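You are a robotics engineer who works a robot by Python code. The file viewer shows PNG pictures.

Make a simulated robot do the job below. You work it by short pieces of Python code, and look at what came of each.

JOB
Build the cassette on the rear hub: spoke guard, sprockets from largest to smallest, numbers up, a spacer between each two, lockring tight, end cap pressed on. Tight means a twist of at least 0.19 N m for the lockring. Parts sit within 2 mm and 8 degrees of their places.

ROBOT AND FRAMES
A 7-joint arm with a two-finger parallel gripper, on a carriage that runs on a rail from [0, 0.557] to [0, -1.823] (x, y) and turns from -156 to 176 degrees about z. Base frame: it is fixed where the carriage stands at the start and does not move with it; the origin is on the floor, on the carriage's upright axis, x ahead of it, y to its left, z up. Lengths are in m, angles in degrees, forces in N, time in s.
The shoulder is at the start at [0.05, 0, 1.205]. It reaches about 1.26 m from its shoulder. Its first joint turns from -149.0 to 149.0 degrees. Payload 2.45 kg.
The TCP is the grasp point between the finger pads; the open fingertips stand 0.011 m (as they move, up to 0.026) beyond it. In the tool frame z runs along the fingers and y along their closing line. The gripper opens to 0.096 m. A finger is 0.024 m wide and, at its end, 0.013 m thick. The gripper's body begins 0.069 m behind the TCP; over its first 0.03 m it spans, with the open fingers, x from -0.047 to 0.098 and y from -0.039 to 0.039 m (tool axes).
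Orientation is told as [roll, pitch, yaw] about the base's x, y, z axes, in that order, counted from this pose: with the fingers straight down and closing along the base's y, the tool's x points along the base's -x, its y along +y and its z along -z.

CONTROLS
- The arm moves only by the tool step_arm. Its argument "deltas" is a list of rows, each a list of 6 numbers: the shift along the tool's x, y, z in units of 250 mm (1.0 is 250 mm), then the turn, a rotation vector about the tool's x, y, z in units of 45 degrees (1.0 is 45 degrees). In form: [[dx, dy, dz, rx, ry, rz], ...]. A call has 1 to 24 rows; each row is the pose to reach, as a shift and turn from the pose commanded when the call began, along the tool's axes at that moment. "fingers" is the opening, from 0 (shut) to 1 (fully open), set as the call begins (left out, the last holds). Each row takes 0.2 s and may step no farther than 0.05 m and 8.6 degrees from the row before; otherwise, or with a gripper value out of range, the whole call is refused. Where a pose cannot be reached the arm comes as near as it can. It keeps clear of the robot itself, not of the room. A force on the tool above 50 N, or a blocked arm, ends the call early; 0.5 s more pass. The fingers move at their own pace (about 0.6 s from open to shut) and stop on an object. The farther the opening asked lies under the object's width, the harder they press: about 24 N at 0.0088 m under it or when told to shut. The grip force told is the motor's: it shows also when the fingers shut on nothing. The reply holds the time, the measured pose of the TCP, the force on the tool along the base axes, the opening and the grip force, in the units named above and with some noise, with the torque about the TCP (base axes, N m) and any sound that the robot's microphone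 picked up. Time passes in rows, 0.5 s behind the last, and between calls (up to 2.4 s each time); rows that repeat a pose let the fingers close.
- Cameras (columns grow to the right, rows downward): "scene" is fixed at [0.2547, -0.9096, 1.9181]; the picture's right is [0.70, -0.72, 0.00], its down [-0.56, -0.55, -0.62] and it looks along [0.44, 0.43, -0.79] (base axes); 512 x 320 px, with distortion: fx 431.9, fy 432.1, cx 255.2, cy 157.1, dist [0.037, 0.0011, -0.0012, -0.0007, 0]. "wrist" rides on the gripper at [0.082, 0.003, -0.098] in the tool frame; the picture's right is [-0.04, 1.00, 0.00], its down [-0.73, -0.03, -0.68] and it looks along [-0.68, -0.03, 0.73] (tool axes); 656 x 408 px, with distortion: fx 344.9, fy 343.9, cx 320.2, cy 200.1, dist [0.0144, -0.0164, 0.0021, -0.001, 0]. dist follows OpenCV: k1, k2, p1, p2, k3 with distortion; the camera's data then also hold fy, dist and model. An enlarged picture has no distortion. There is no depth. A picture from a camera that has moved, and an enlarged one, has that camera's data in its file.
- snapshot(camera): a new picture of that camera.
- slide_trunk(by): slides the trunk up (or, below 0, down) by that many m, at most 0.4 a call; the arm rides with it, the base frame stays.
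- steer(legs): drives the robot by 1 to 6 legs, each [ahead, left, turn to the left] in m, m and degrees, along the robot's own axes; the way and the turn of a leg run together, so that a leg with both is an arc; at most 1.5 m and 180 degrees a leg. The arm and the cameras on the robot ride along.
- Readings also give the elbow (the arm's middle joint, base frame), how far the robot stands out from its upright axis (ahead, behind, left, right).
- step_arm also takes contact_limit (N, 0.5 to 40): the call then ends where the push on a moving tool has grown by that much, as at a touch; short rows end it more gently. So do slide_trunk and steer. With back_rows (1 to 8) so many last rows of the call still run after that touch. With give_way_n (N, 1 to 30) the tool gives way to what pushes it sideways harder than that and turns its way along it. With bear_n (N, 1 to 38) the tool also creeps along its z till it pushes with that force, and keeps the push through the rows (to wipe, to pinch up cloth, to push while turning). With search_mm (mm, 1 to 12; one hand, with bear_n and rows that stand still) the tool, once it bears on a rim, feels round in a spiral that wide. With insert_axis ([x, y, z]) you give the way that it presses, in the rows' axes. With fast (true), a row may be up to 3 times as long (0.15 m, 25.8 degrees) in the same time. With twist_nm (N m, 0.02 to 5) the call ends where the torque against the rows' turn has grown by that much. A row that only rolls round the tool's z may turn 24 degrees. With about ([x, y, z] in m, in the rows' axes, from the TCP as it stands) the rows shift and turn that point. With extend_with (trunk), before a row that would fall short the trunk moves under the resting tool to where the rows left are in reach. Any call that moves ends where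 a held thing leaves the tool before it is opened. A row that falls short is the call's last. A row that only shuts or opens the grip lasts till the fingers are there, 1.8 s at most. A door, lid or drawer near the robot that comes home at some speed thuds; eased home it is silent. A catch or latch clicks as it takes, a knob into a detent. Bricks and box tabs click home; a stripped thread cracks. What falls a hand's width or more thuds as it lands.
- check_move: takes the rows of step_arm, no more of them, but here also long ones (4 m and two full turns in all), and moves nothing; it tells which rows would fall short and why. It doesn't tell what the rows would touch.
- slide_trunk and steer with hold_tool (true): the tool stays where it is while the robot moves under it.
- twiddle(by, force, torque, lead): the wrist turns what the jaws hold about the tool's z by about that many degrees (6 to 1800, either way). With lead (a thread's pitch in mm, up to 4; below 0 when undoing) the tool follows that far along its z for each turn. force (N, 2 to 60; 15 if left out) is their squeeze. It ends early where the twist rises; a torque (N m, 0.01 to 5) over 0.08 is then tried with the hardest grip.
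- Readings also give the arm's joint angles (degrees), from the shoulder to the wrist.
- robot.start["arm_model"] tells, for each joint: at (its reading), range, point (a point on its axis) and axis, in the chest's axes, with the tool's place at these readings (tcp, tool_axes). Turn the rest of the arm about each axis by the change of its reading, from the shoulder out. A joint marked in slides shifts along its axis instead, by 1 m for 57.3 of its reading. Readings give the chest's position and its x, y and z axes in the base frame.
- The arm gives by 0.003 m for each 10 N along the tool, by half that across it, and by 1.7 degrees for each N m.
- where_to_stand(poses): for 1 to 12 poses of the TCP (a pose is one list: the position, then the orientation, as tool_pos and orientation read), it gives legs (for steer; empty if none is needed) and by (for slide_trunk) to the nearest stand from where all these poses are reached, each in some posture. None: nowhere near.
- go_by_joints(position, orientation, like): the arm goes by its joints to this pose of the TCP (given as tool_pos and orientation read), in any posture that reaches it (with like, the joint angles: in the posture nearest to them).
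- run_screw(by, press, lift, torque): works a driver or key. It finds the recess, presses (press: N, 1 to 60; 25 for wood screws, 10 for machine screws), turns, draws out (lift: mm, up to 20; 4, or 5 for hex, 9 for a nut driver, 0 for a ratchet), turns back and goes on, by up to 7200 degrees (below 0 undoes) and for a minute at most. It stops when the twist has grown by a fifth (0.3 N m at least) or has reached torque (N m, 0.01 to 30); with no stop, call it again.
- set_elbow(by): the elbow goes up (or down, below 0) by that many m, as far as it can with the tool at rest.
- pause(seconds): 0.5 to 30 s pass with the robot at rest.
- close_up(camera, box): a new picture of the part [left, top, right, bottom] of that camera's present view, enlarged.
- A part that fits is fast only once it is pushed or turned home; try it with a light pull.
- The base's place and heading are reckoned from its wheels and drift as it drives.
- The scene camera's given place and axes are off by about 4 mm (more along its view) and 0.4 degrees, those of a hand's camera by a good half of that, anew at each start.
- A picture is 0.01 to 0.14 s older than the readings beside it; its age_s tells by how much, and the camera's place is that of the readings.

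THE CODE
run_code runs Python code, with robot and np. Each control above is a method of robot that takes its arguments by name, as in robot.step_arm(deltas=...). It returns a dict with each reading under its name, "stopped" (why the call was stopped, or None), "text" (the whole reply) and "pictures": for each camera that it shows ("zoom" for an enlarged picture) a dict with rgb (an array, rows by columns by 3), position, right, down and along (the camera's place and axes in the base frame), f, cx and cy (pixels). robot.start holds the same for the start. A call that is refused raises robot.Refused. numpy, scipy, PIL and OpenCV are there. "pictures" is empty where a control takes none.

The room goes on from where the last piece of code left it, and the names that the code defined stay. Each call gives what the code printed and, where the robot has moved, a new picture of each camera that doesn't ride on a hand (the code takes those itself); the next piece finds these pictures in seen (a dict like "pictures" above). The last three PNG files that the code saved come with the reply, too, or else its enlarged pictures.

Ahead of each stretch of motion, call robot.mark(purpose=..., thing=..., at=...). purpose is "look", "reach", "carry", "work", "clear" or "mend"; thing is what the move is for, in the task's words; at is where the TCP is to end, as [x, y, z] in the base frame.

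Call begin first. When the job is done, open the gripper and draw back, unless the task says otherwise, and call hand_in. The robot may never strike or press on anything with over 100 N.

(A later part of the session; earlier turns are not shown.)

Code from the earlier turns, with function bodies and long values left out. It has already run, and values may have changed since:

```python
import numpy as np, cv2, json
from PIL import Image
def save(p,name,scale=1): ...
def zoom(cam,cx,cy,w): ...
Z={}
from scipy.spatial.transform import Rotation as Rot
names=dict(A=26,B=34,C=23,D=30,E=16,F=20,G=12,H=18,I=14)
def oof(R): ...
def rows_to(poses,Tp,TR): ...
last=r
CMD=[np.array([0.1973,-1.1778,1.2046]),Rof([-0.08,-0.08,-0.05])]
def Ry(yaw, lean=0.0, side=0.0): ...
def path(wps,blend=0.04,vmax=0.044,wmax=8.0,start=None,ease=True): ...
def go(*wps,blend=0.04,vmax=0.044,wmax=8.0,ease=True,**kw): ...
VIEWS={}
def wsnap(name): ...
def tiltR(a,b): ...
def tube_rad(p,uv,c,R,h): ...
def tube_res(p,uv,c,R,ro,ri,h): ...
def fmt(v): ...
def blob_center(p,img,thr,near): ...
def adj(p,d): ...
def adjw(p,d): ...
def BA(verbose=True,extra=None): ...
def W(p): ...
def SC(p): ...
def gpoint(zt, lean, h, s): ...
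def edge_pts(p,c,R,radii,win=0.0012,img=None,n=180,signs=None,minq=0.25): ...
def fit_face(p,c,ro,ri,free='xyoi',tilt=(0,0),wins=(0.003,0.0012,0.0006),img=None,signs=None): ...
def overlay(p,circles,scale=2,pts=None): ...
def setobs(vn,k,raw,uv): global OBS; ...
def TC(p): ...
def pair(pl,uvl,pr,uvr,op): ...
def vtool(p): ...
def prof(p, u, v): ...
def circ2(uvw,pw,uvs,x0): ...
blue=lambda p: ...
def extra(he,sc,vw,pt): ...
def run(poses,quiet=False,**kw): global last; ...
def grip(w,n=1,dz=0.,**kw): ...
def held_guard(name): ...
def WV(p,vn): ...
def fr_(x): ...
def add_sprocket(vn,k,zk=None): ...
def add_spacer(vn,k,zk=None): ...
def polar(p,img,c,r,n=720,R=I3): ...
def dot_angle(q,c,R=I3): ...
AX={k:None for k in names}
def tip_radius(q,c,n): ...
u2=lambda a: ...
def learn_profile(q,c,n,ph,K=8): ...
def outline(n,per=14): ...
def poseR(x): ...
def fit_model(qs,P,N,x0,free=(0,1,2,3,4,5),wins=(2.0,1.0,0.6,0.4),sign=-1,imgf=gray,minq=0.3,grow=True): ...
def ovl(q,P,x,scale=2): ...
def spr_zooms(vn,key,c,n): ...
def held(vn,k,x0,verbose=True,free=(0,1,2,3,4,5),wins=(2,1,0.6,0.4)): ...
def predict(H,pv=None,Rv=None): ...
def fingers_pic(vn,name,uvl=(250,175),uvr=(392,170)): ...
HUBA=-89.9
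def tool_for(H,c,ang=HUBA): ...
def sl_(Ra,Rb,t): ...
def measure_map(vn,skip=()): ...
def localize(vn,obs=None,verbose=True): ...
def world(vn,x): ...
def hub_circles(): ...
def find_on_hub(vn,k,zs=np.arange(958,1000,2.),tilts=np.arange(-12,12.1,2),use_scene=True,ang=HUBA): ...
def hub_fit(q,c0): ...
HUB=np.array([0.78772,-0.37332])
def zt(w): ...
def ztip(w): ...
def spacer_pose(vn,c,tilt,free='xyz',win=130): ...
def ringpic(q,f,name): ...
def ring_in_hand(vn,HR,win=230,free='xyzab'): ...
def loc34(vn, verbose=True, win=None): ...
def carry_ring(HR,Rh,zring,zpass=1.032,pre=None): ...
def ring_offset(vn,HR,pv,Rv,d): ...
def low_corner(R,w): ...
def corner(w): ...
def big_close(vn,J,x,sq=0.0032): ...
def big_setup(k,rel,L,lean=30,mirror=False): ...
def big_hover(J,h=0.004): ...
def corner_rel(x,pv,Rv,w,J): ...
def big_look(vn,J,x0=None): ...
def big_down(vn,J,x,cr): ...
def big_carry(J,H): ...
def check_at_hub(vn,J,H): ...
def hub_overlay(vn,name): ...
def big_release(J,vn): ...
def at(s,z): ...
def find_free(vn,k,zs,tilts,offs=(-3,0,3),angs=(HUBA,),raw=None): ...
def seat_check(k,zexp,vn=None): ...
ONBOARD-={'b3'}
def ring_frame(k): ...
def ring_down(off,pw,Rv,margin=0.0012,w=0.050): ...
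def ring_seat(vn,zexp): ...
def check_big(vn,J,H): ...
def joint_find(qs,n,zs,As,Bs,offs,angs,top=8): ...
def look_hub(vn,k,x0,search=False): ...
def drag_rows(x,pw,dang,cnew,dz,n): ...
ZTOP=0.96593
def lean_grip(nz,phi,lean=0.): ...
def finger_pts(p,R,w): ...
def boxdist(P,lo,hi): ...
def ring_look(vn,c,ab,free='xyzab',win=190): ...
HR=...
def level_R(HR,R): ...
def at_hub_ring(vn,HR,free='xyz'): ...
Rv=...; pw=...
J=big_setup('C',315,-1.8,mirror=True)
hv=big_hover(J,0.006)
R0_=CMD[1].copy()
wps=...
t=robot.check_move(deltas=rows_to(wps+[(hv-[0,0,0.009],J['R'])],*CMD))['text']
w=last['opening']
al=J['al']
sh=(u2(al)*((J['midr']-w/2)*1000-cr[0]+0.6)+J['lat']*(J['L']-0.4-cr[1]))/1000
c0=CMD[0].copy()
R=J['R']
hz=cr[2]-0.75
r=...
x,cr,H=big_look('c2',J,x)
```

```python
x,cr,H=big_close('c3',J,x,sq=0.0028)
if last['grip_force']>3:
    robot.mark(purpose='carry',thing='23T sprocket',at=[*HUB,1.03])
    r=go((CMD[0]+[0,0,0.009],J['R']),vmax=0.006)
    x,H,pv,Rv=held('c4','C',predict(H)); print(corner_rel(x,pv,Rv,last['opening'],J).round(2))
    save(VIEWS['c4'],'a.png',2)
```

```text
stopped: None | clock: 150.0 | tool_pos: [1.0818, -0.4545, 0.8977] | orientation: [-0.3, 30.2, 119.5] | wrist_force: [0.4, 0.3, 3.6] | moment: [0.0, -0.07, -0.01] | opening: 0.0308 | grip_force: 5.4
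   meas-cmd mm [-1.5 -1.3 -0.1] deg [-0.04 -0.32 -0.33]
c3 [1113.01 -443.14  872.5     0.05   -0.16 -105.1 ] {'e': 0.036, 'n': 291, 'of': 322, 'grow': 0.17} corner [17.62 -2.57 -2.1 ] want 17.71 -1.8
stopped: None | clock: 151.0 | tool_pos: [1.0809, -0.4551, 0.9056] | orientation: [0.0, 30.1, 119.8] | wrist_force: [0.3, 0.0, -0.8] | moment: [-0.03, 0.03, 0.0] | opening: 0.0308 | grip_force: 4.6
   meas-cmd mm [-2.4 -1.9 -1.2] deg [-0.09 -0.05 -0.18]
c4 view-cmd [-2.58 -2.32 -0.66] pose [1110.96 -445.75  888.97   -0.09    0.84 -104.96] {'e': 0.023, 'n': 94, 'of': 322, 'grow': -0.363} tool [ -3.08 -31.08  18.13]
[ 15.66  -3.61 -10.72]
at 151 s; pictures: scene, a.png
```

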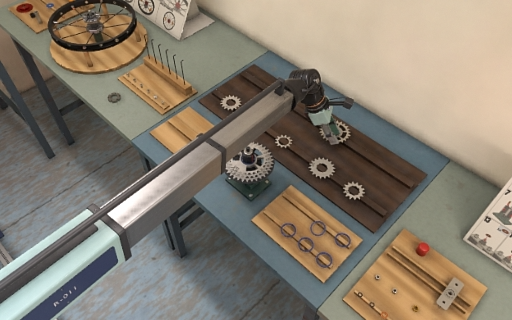

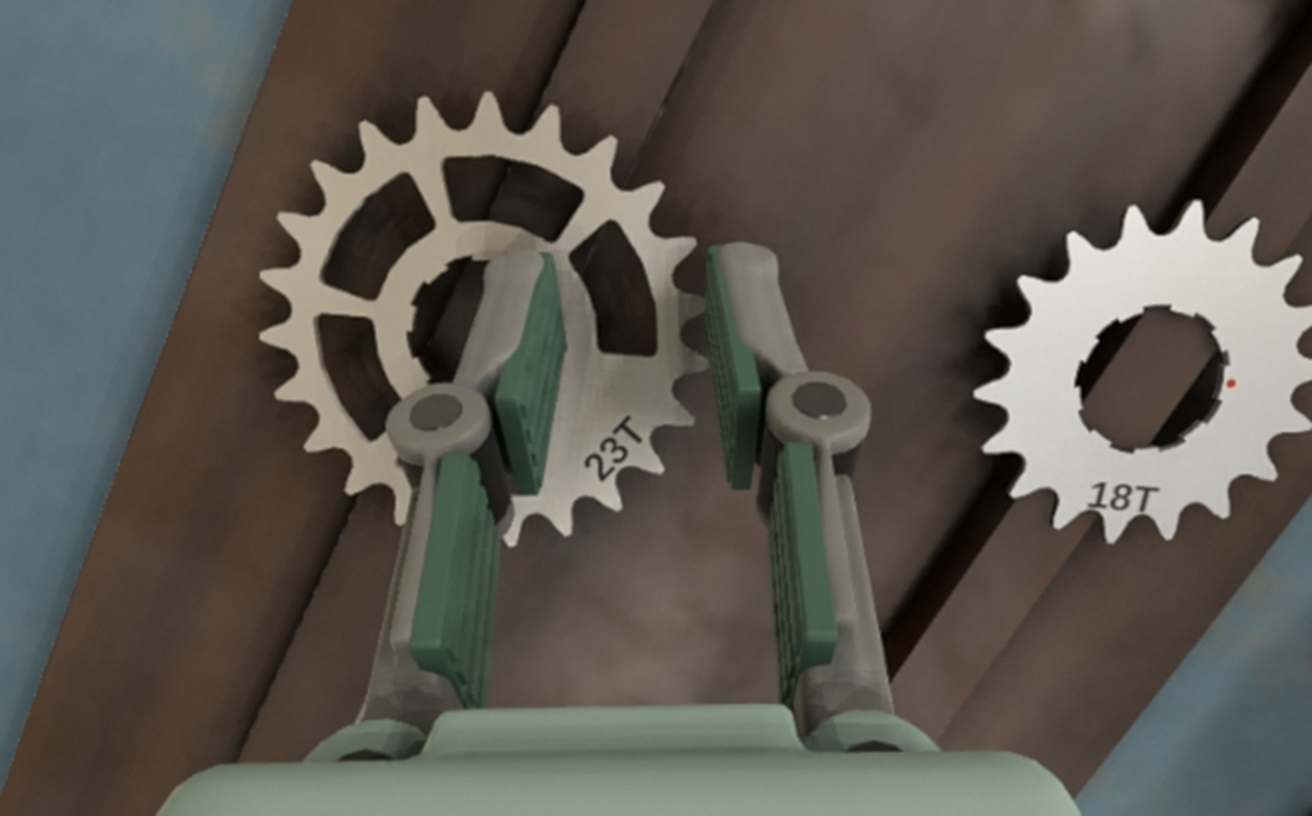

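```python
pv,Rv=vtool(VIEWS['c4']); w=last['opening']
cc=pv+Rv@(corner(w)+[0,J['s']*w/2,0])-(u2(J['al'])*17.62+J['lat']*-2.57+[0,0,-2.1])/1000
x,H,pv,Rv=held('c5','C',np.r_[cc*1000,0,0,-105.0]); print(corner_rel(x,pv,Rv,w,J).round(2))
P,N=outline(23); Image.fromarray(ovl(W(VIEWS['c5']['zooms']['C']),P,x)).save('a.png')
```

```text
c5 view-cmd [-2.58 -2.32 -0.66] pose [1112.13 -443.88  880.17   -0.11    0.03 -105.07] {'e': 0.038, 'n': 288, 'of': 322, 'grow': 0.192} tool [ -8.4  -33.02  25.21]
[17.61 -2.57 -1.92]
at 151 s; pictures: a.png
```

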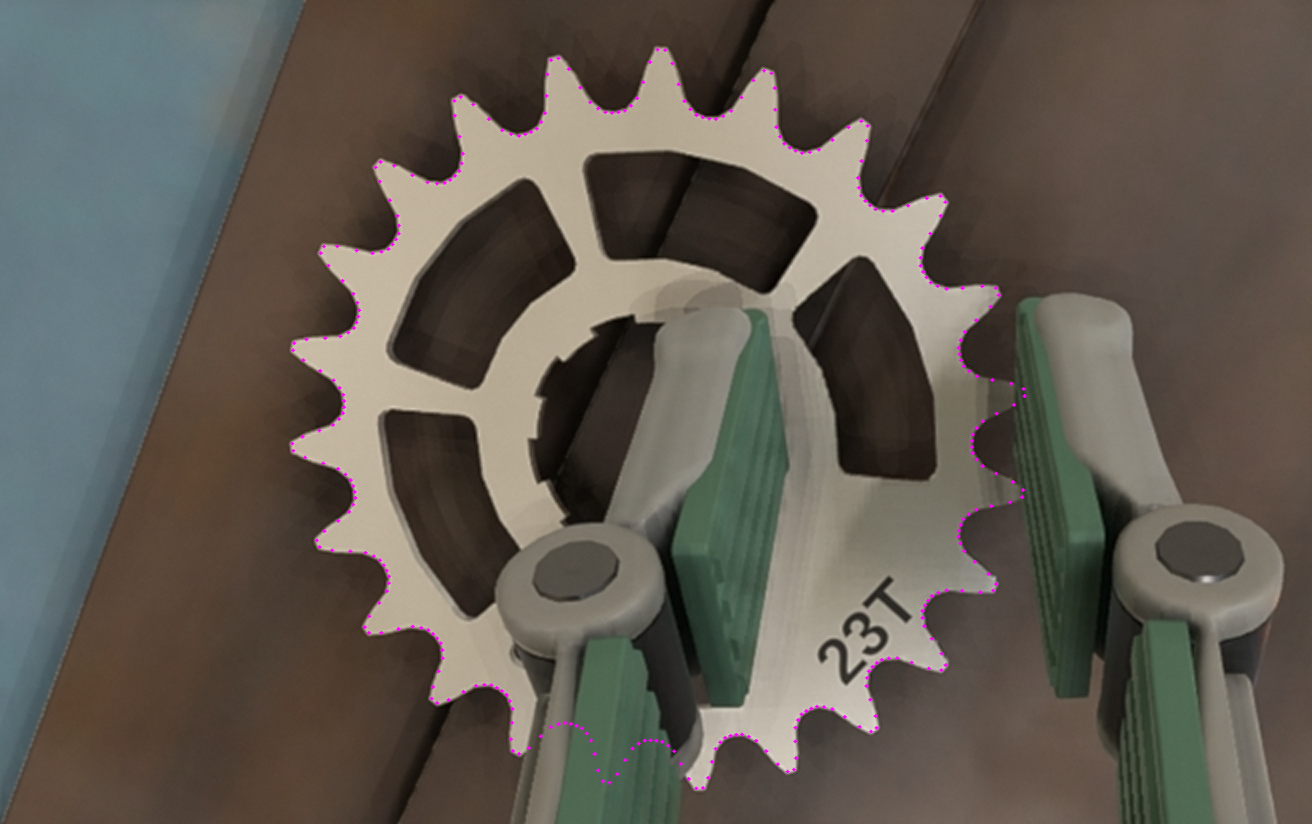

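```python
ONBOARD.discard('C')
def held_at_hub(vn,k,H,win=(2,1,0.6,0.4),scene=True):
    n=names[k]; P,N=outline(n); p=wsnap(vn); pv,Rv=vtool(p); x0=predict(H,pv,Rv)
    q=W(spr_zooms(vn,k,x0[:3]/1000,n)); x,i=fit_model([q],P,N,x0,wins=win,sign=0); H2=(Rv.T@(x[:3]/1000-pv),Rv.T@poseR(x))
    localize(vn); xw=world(vn,x); d,i2=loc34(vn); x3=x+np.r_[d[:3],0,0,0]
    print(vn,'fit',i,'in-hand change',((H2[0]-H[0])*1000).round(2),Rot.from_matrix(H2[1]@H[1].T).as_rotvec(degrees=True).round(2))
    o=[xw[:2]-HUB*1000,x3[:2]-HUB*1000]; print('  by map',xw.round(2),o[0].round(2)); print('  by 34T',x3.round(2),o[1].round(2))
    if scene:
        Z['t']=zoom('scene',252,156,86); xs,i=fit_model([SC(Z['t'])],P,N,x3,free=(0,1,5),sign=0); print('  scene',(xs[:2]-HUB*1000).round(2),round(xs[5],2),i)
        if i['e']<0.12 and i['n']>0.35*i['of']: o.append(xs[:2]-HUB*1000)
    Image.fromarray(ovl(q,P,x)).save('a.png')
    om=np.median(o,axis=0) if len(o)==3 else o[1]; print('  offset',om.round(2)); return x3,om,H2,pv+d[:3]/1000,Rv
Rh=big_carry(J,H)
ah=J['al']+HUBA-AX['C']; lat=u2(ah-90*J['s']); rad=u2(ah)
if not last['stopped']:
    x3,o,H2,pw,Rv=held_at_hub('c6','C',H); print('radial',o@rad[:2],'lateral',o@lat[:2]); hub_overlay('c6','b.png')
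```

```text
[ 0.7605 -0.3928  1.049 ] [ -0.132   30.0702 134.7644]
every row is in reach
stopped: None | clock: 154.5 | tool_pos: [0.7597, -0.3945, 1.0462] | orientation: [-0.2, 30.5, 134.1] | wrist_force: [0.5, 0.1, -0.3] | moment: [0.0, 0.0, -0.01] | opening: 0.0308 | grip_force: 4.8
   meas-cmd mm [-0.8 -1.7 -2.8] deg [-0.27 -0.34 -0.63]
c6 loc [ 0.69 -1.08  0.16 -0.03 -0.03 -0.03] ['F', 'G'] max res mm 0.02
c6 loc34 [ 0.55 -1.26  0.41] yaw 0.06 {'e': 0.057, 'n': 264, 'of': 476, 'grow': 0.229}
c6 fit {'e': 0.047, 'n': 261, 'of': 322, 'grow': 0.154} in-hand change [-0.06 -0.05  0.08] [ 0.02 -0.1  -0.03]
  by map [ 786.85 -374.69 1021.06   -0.01   -0.36  -90.44] [-0.87 -1.37]
  by 34T [ 786.62 -374.78 1021.32    0.02   -0.34  -90.41] [-1.1  -1.46]
  scene [-0.45 -0.91] -90.49 {'e': 0.083, 'n': 174, 'of': 322, 'grow': 0.194}
  offset [-0.87 -1.37]
radial 1.5851822626842527 lateral 0.3481936641053315
at 154 s; pictures: scene, a.png, b.png
```

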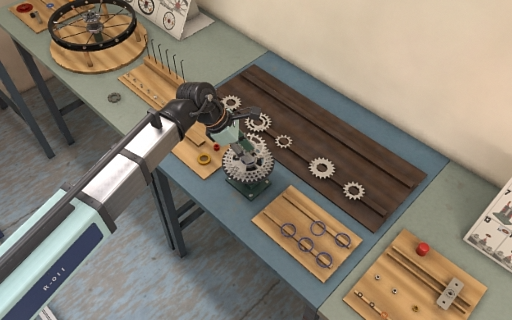

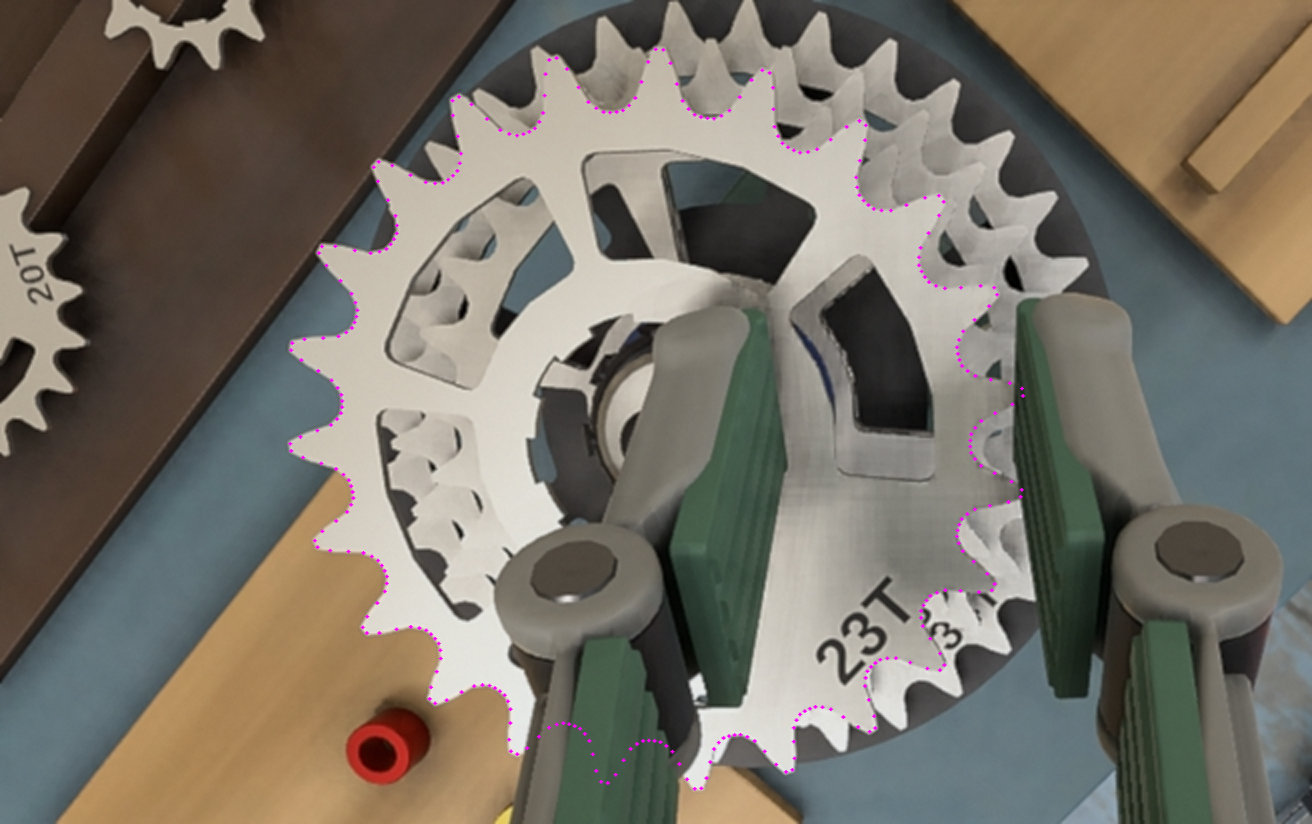

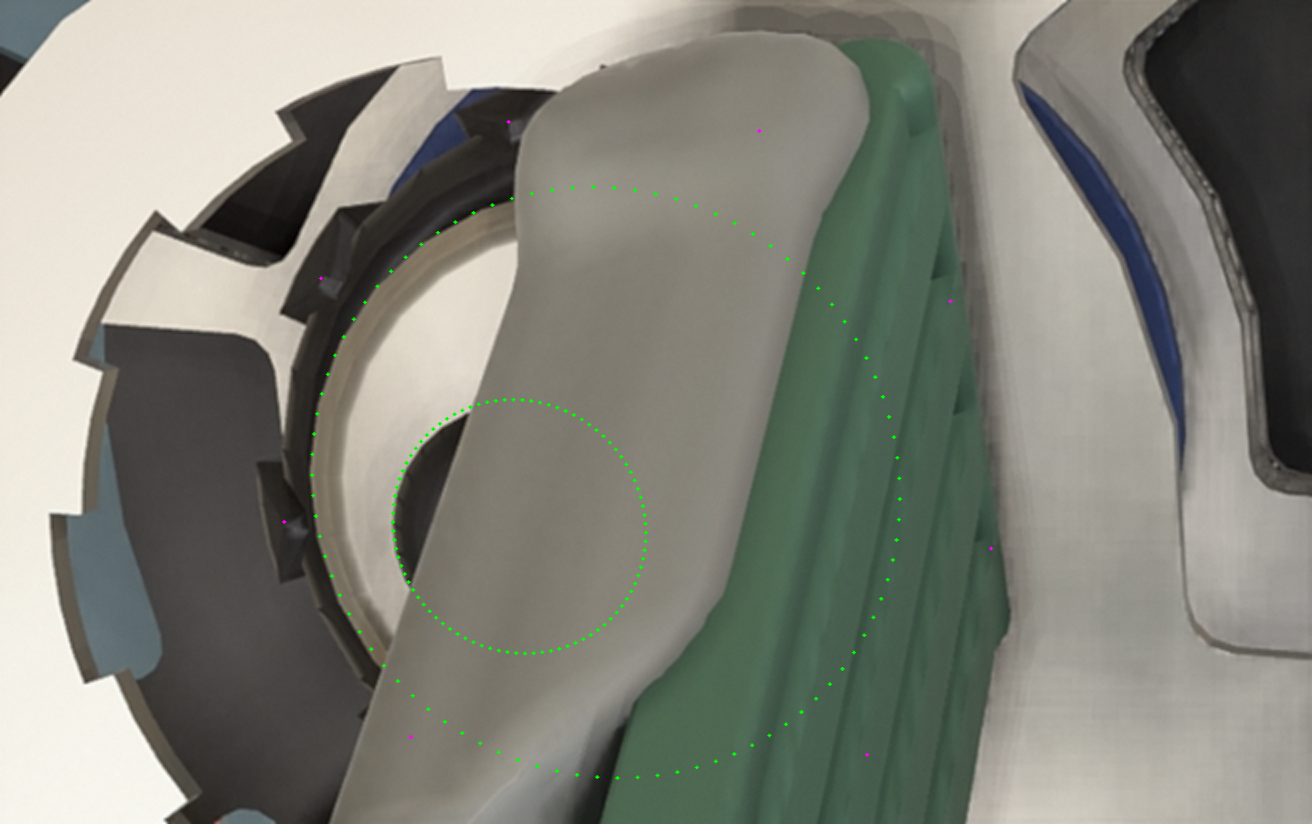

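```python
def about_hub(p,R,deg,cen):
    Rz=Rot.from_euler('z',deg,degrees=True).as_matrix(); c=np.r_[cen[:2],p[2]]; return c+Rz@(p-c),Rz@R
p1,R1=about_hub(CMD[0],CMD[1],0.45,HUB); p1=p1-rad*0.0009
r=go((p1+[0,0,-0.003],R1),(p1+[0,0,-0.016],R1),blend=0.001,vmax=0.005,ease=False,contact_limit=3)
x3,o,H2,pw,Rv=held_at_hub('c7','C',H2); print('radial',o@rad[:2],'lateral',o@lat[:2]); hub_overlay('c7','b.png')
```

```text
stopped: None | clock: 155.7 | tool_pos: [0.7598, -0.3941, 1.0314] | orientation: [-0.3, 30.4, 134.7] | wrist_force: [0.3, 0.0, -0.5] | moment: [0.0, 0.01, 0.01] | opening: 0.0308 | grip_force: 4.6
   meas-cmd mm [-1.5 -1.7 -1.6] deg [-0.13 -0.34 -0.43]
c7 loc [ 0.59  0.88  0.59  0.03 -0.03  0.01] ['G'] max res mm 0.04
c7 loc34 [-0.06  0.47  1.42] yaw 0.17 {'e': 0.057, 'n': 283, 'of': 476, 'grow': 0.224}
c7 fit {'e': 0.058, 'n': 229, 'of': 322, 'grow': 0.121} in-hand change [ 0.15  0.07 -0.18] [0.01 0.04 0.02]
  by map [ 787.96 -373.68 1004.94   -0.13   -0.33  -90.04] [ 0.24 -0.36]
  by 34T [ 787.24 -374.17 1005.74   -0.16   -0.3   -90.06] [-0.48 -0.85]
  scene [-0.47 -0.69] -90.04 {'e': 0.086, 'n': 177, 'of': 322, 'grow': 0.194}
  offset [-0.47 -0.69]
radial 0.8189098401253909 lateral 0.15677532638257718
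at 156 s; pictures: scene, a.png, b.png
```

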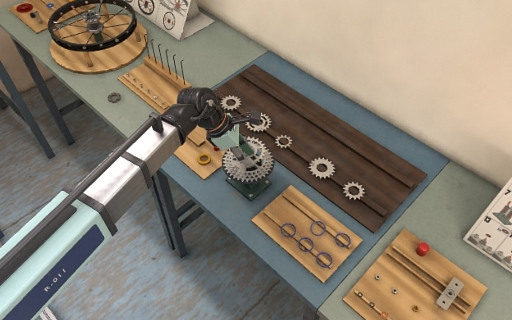

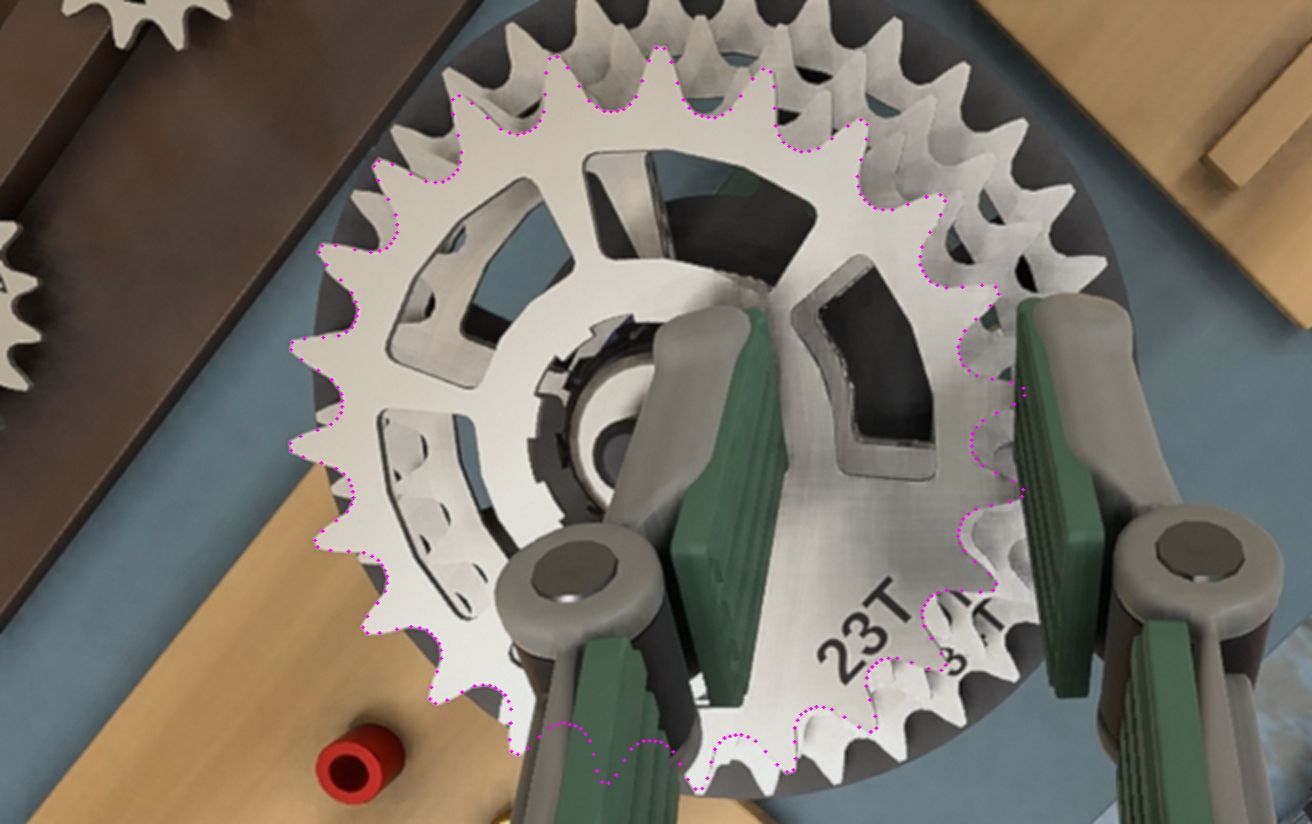

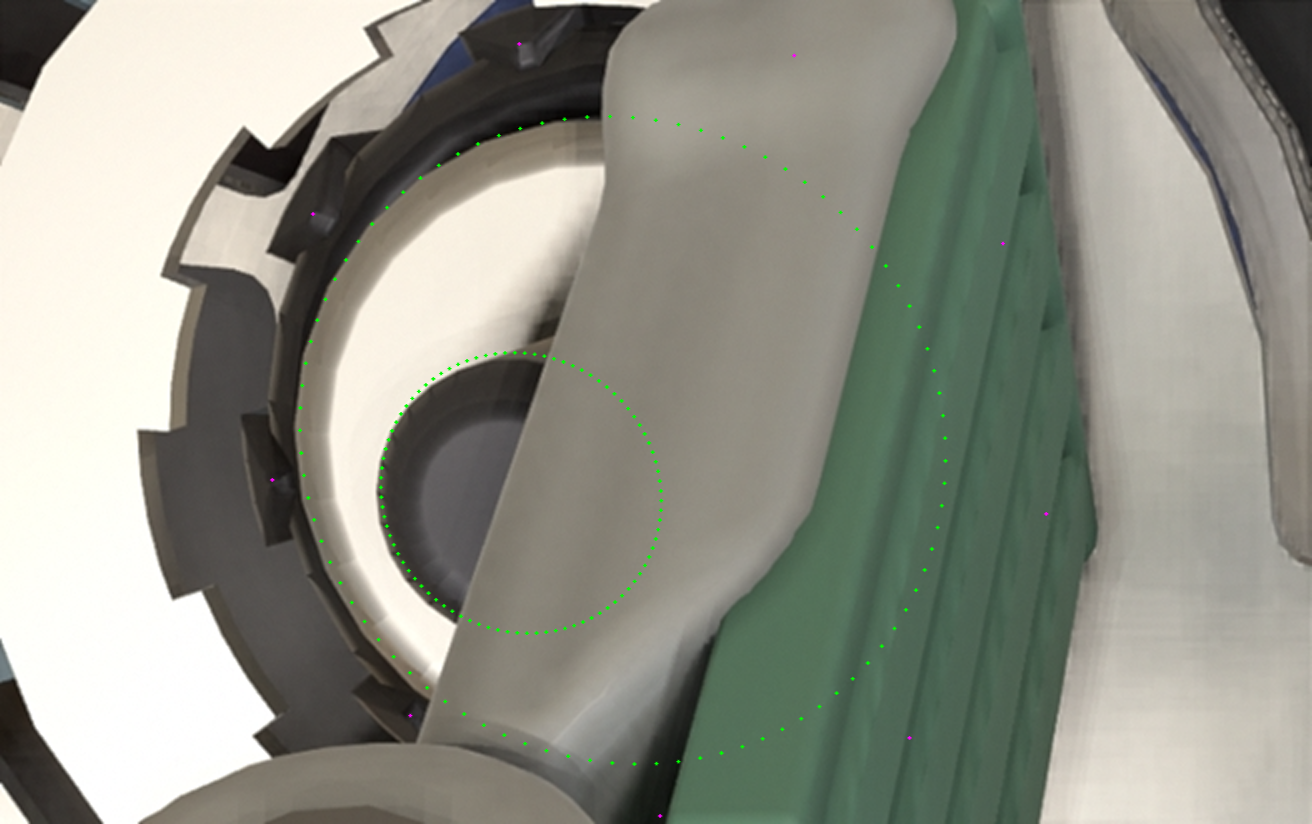

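```python
r=run([(CMD[0]-rad*0.0006+[0,0,-0.0005],CMD[1].copy())])
x3,o,H2,pw,Rv=held_at_hub('c8','C',H2); print('radial',o@rad[:2],'lateral',o@lat[:2]); hub_overlay('c8','b.png')
```

```text
stopped: None | clock: 156.2 | tool_pos: [0.7603, -0.3932, 1.0311] | orientation: [-0.3, 30.4, 134.7] | wrist_force: [-0.2, 0.0, -1.0] | moment: [-0.01, 0.04, -0.04] | opening: 0.0308 | grip_force: 4.4
   meas-cmd mm [-1.4 -1.2 -1.4] deg [-0.13 -0.34 -0.43]
c8 loc [ 0.02  0.93  0.2   0.03 -0.01  0.02] ['G'] max res mm 0.03
c8 loc34 [-0.66  0.72  0.11] yaw 0.17 {'e': 0.057, 'n': 273, 'of': 476, 'grow': 0.235}
c8 fit {'e': 0.047, 'n': 223, 'of': 322, 'grow': 0.116} in-hand change [-0.01 -0.06  0.03] [-0.04 -0.07 -0.01]
  by map [ 788.63 -373.4  1005.63   -0.04   -0.1   -90.05] [ 0.91 -0.08]
  by 34T [ 787.95 -373.7  1005.52   -0.07   -0.09  -90.07] [ 0.23 -0.38]
  scene [ 0.12 -0.28] -89.91 {'e': 0.082, 'n': 177, 'of': 322, 'grow': 0.192}
  offset [ 0.23 -0.28]
radial 0.038327989109093664 lateral 0.3594635303815413
at 156 s; pictures: scene, a.png, b.png
```

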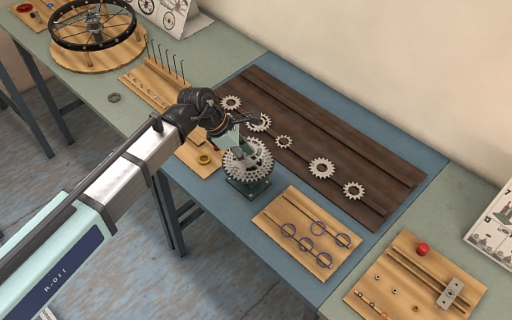

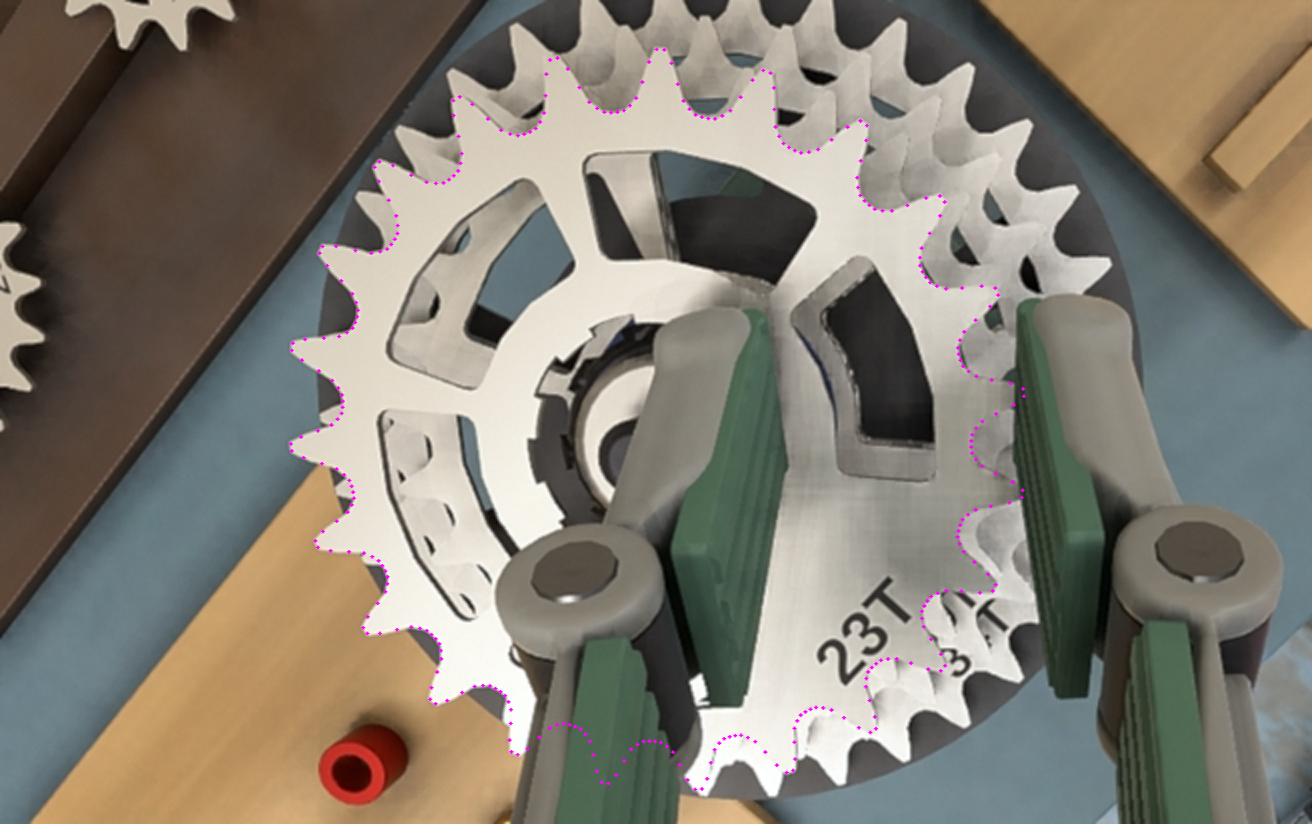

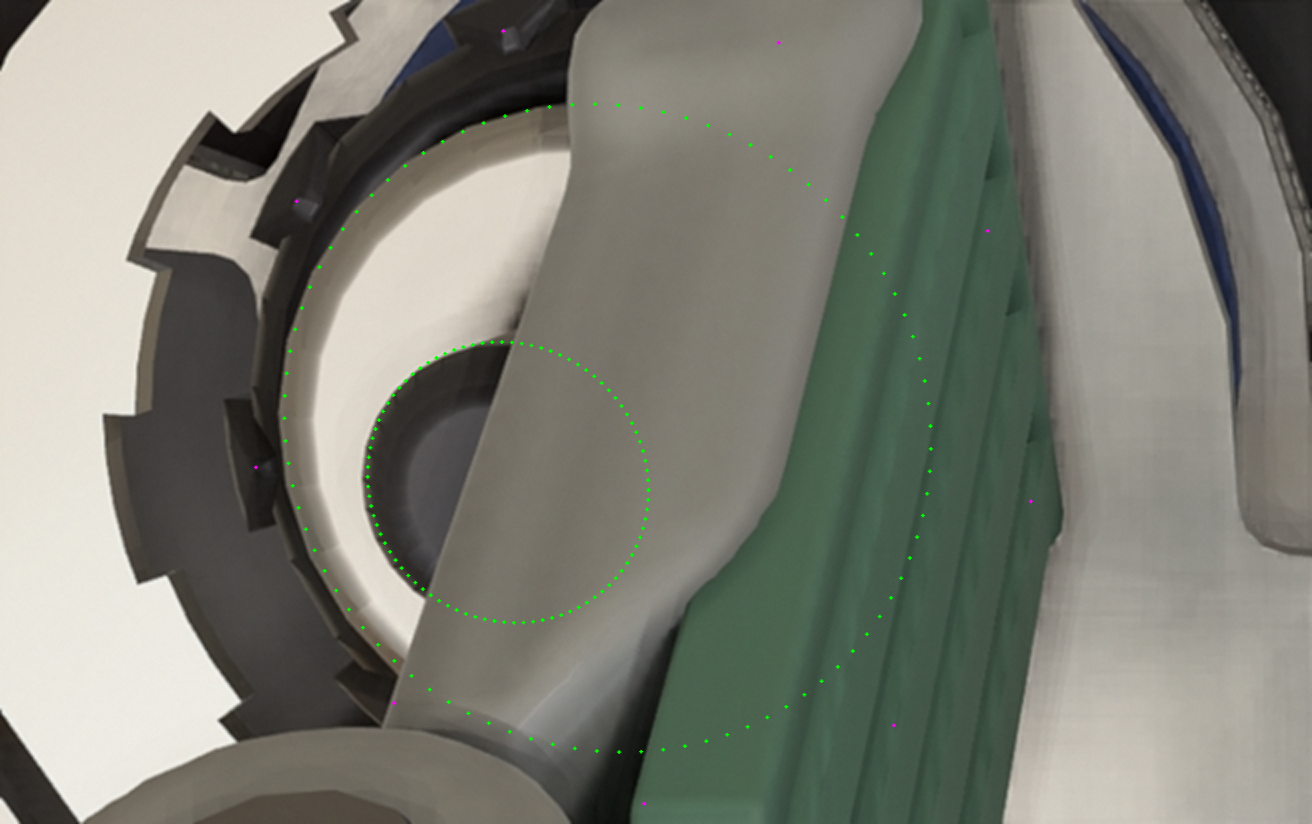

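```python
big_release(J,'c9')
```

```text
stopped: None | clock: 156.8 | tool_pos: [0.7599, -0.3937, 1.031] | orientation: [-0.2, 30.4, 134.7] | wrist_force: [-1.8, -1.4, -0.5] | moment: [-0.03, 0.06, 0.0] | opening: 0.0338 | grip_force: 0.2
   meas-cmd mm [-1.8 -1.7 -1.5] deg [-0.19 -0.27 -0.48]
   TEXT ['mean force: [-0.62, -0.81, -0.7]']
at 157 s; pictures: scene, a.png, b.png
```

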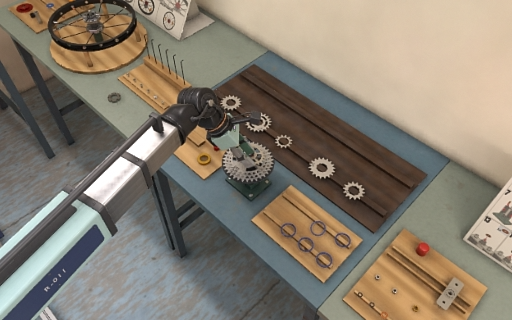

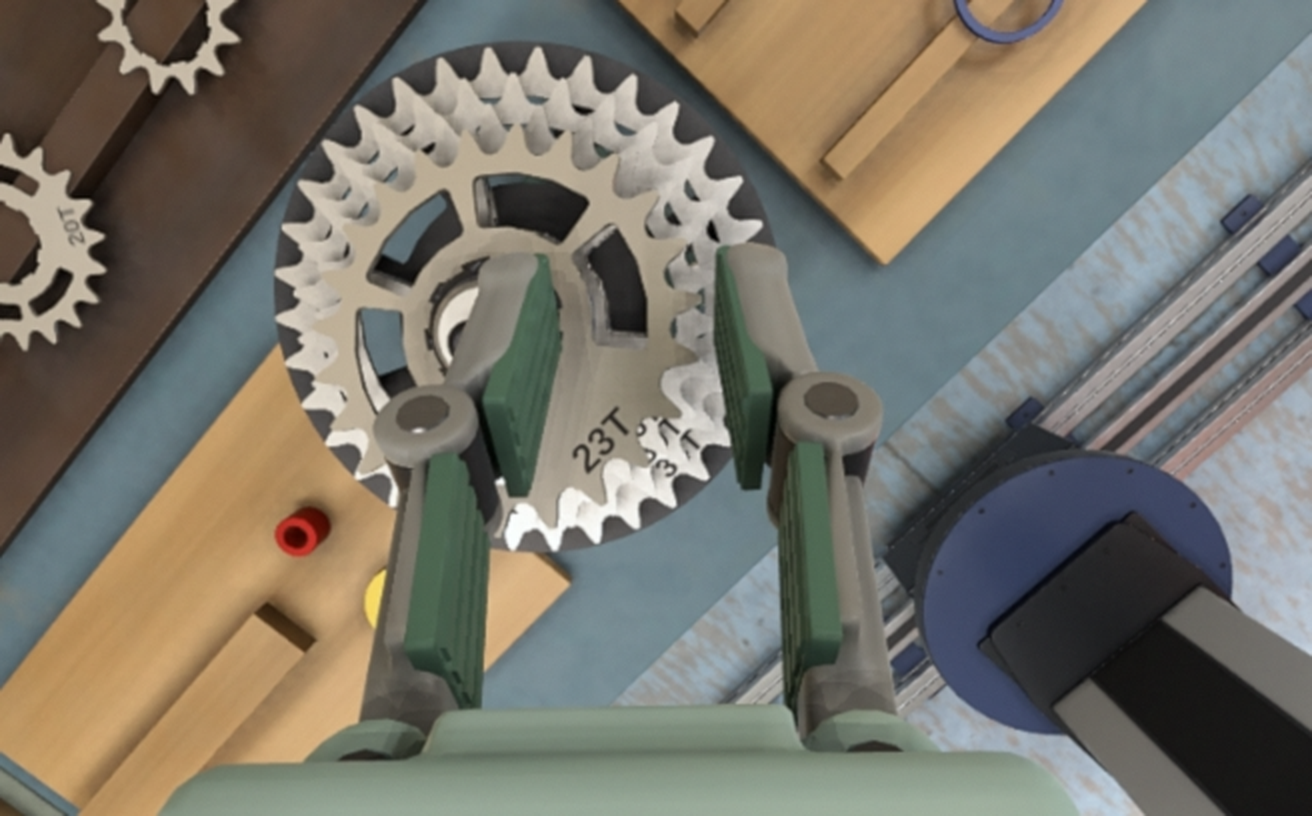

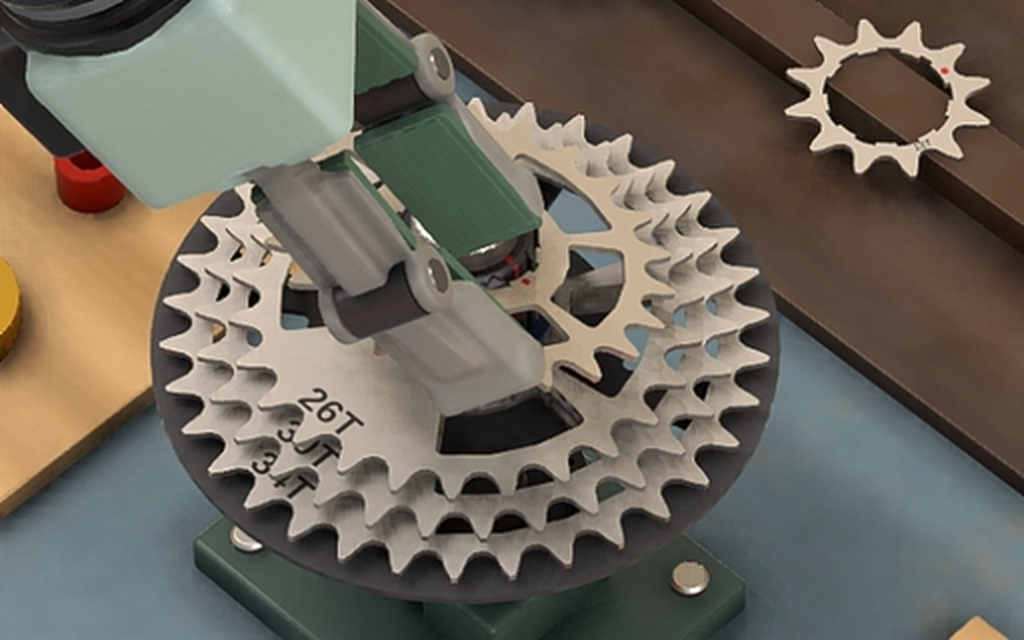

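```python
loc34('c9'); P,N=outline(23)
qw=WV(spr_zooms('c9','C',np.r_[HUB,0.991],23),'c9'); qs=[qw,SC(Z['t'])]
x=joint_find(qs,23,np.arange(984,997,1.5),np.arange(-18,19,3),np.arange(-18,19,3),(-1.5,0,1.5),np.arange(-93,-86,1.5))
Image.fromarray(ovl(qw,P,x)).save('a.png'); Image.fromarray(ovl(SC(Z['t']),P,x)).save('b.png')
print('dot',dot_angle(SC(Z['t']),x[:3]/1000,tiltR(x[3],x[4])))
```

```text
c9 loc34 [-0.63  0.81  0.11] yaw 0.18 {'e': 0.057, 'n': 369, 'of': 476, 'grow': 0.216}
[ 788.52 -373.29  990.49    2.94   17.96  -90.78] {'e': 0.087, 'n': 404, 'of': 644, 'grow': 0.197} tilt 18.2 high 170.7 off [0.8  0.03]
[ 788.53 -373.34  990.68    2.96   18.15  -90.77] {'e': 0.091, 'n': 399, 'of': 644, 'grow': 0.17} tilt 18.4 high 170.7 off [ 0.81 -0.02]
[ 788.57 -373.37  990.88    3.23   18.32  -90.8 ] {'e': 0.098, 'n': 407, 'of': 644, 'grow': 0.173} tilt 18.6 high 170.0 off [ 0.85 -0.05]
dot (np.float64(-85.62844302234623), np.float64(17.057506268394885), np.float64(37.943924086276134))
at 157 s; pictures: a.png, b.png
```

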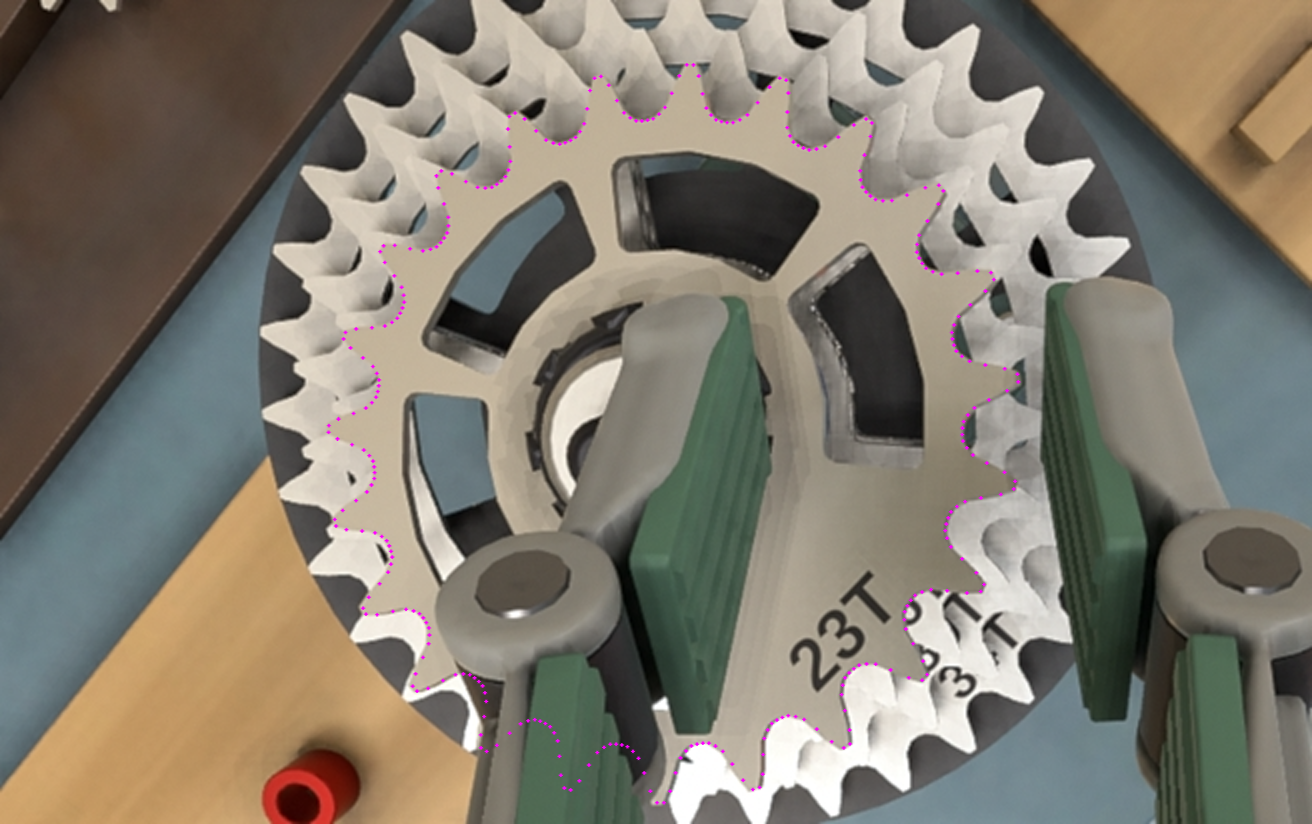

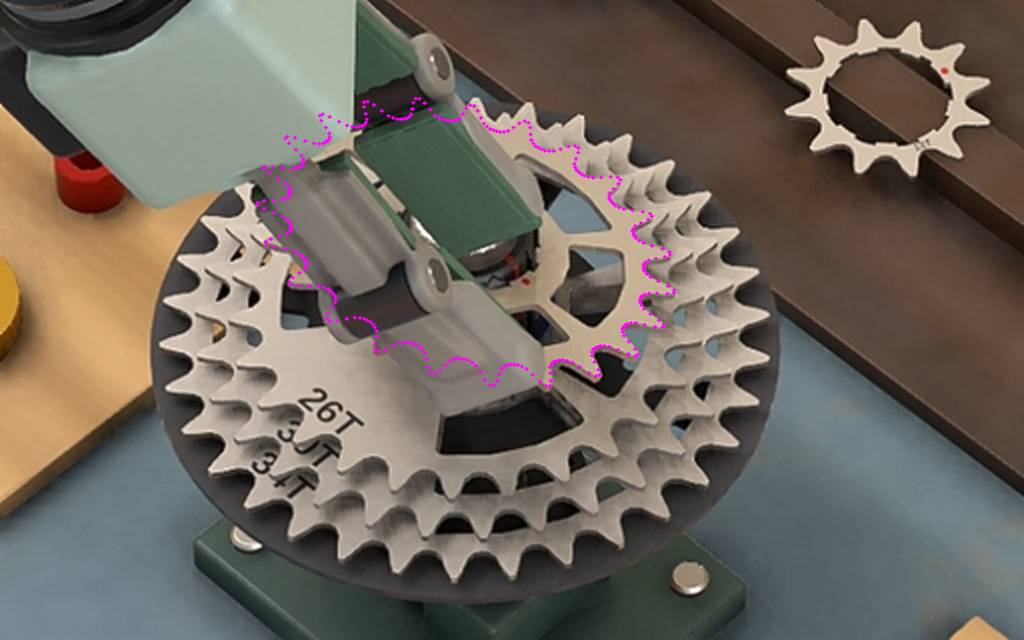

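```python
xC=x.copy(); c0=CMD[0].copy(); R0_=CMD[1].copy(); R=Ry(84); hi=u2(171)
cen=HUB-hi[:2]*0.0003+[0.0007,0.0007]
robot.mark(purpose='work',thing='23T sprocket',at=[*cen,1.019])
r=go((c0+[-0.001,-0.001,0.024],sl_(R0_,R,0.12)),(np.r_[cen,1.056],sl_(R0_,R,0.85)),(np.r_[cen,1.033],R),blend=[0.012,0.010],fingers=0.0338/0.096) if False else None
ps=path([(c0+[-0.001,-0.001,0.024],sl_(R0_,R,0.12)),(np.r_[cen,1.056],sl_(R0_,R,0.85)),(np.r_[cen,1.033],R)],blend=[0.012,0.010])
for p_,R_ in ps: print((p_*1000).round(1),oof(R_).round(1),round((p_[2]+low_corner(R_,0.043))*1000,1))
```

```text
[ 761.2 -392.5 1045.8] [ -1.1  28.2 131.5] 1017.8
[ 765.7 -389.3 1055.4] [ -2.5  24.3 124.3] 1026.9
[ 769.1 -386.9 1056.3] [ -3.3  20.3 117.4] 1027.5
[ 773.8 -383.5 1056.2] [ -3.6  16.2 110.7] 1027.5
[ 778.8 -379.8 1056.2] [ -3.4  12.1 104.1] 1027.9
[ 783.  -376.8 1055.8] [-2.8  8.1 97.7] 1028.2
[ 786.2 -374.5 1054. ] [-1.7  4.2 91.2] 1027.4
[ 788.7 -372.7 1040.1] [-0.6  1.3 86.3] 1014.3
[ 788.7 -372.7 1033. ] [ 0.  0. 84.] 1007.8
at 157 s; pictures: none, as the robot has not moved
```

```python
r=run(ps)
p=wsnap('c10'); pv,Rv=vtool(p); d,i=loc34('c10'); pw=pv+d[:3]/1000; print('tool',(pw*1000).round(2),CMD[0]*1000)
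tz=pw[2]-ztip(0.043); sh=np.r_[HUB-pw[:2],0]
r=go((CMD[0]+sh*0.7+[0,0,1.003-tz],R),(CMD[0]+sh*0.7+hi*0.002+[0,0,0.9935-tz],R),blend=0.002,vmax=0.004,ease=False,contact_limit=6,fingers=0.043/0.096)
p=wsnap('c11'); save(p,'a.png',2); Z['t']=zoom('scene',252,160,86); save(Z['t'],'b.png',2)
```

```text
stopped: None | clock: 159.2 | tool_pos: [0.7872, -0.3733, 1.0334] | orientation: [0.0, 0.1, 83.7] | wrist_force: [-0.5, 0.6, -0.1] | moment: [0.0, 0.01, -0.03] | opening: 0.0342 | grip_force: 0.1
   meas-cmd mm [-1.5 -0.6  0.4] deg [-0.1   0.01 -0.3 ]
c10 loc34 [ 0.63  1.46 -0.66] yaw 0.08 {'e': 0.058, 'n': 218, 'of': 476, 'grow': 0.194}
tool [ 786.94 -373.07 1033.26] [ 788.7163 -372.6669 1033.    ]
stopped: None | clock: 160.5 | tool_pos: [0.7862, -0.3736, 1.0167] | orientation: [0.0, 0.1, 83.7] | wrist_force: [0.6, 0.2, -0.2] | moment: [-0.01, 0.01, 0.02] | opening: 0.0432 | grip_force: 0.0
   meas-cmd mm [-1.1 -1.1 -1.8] deg [-0.1   0.01 -0.3 ]
at 161 s; pictures: scene, a.png, b.png
```

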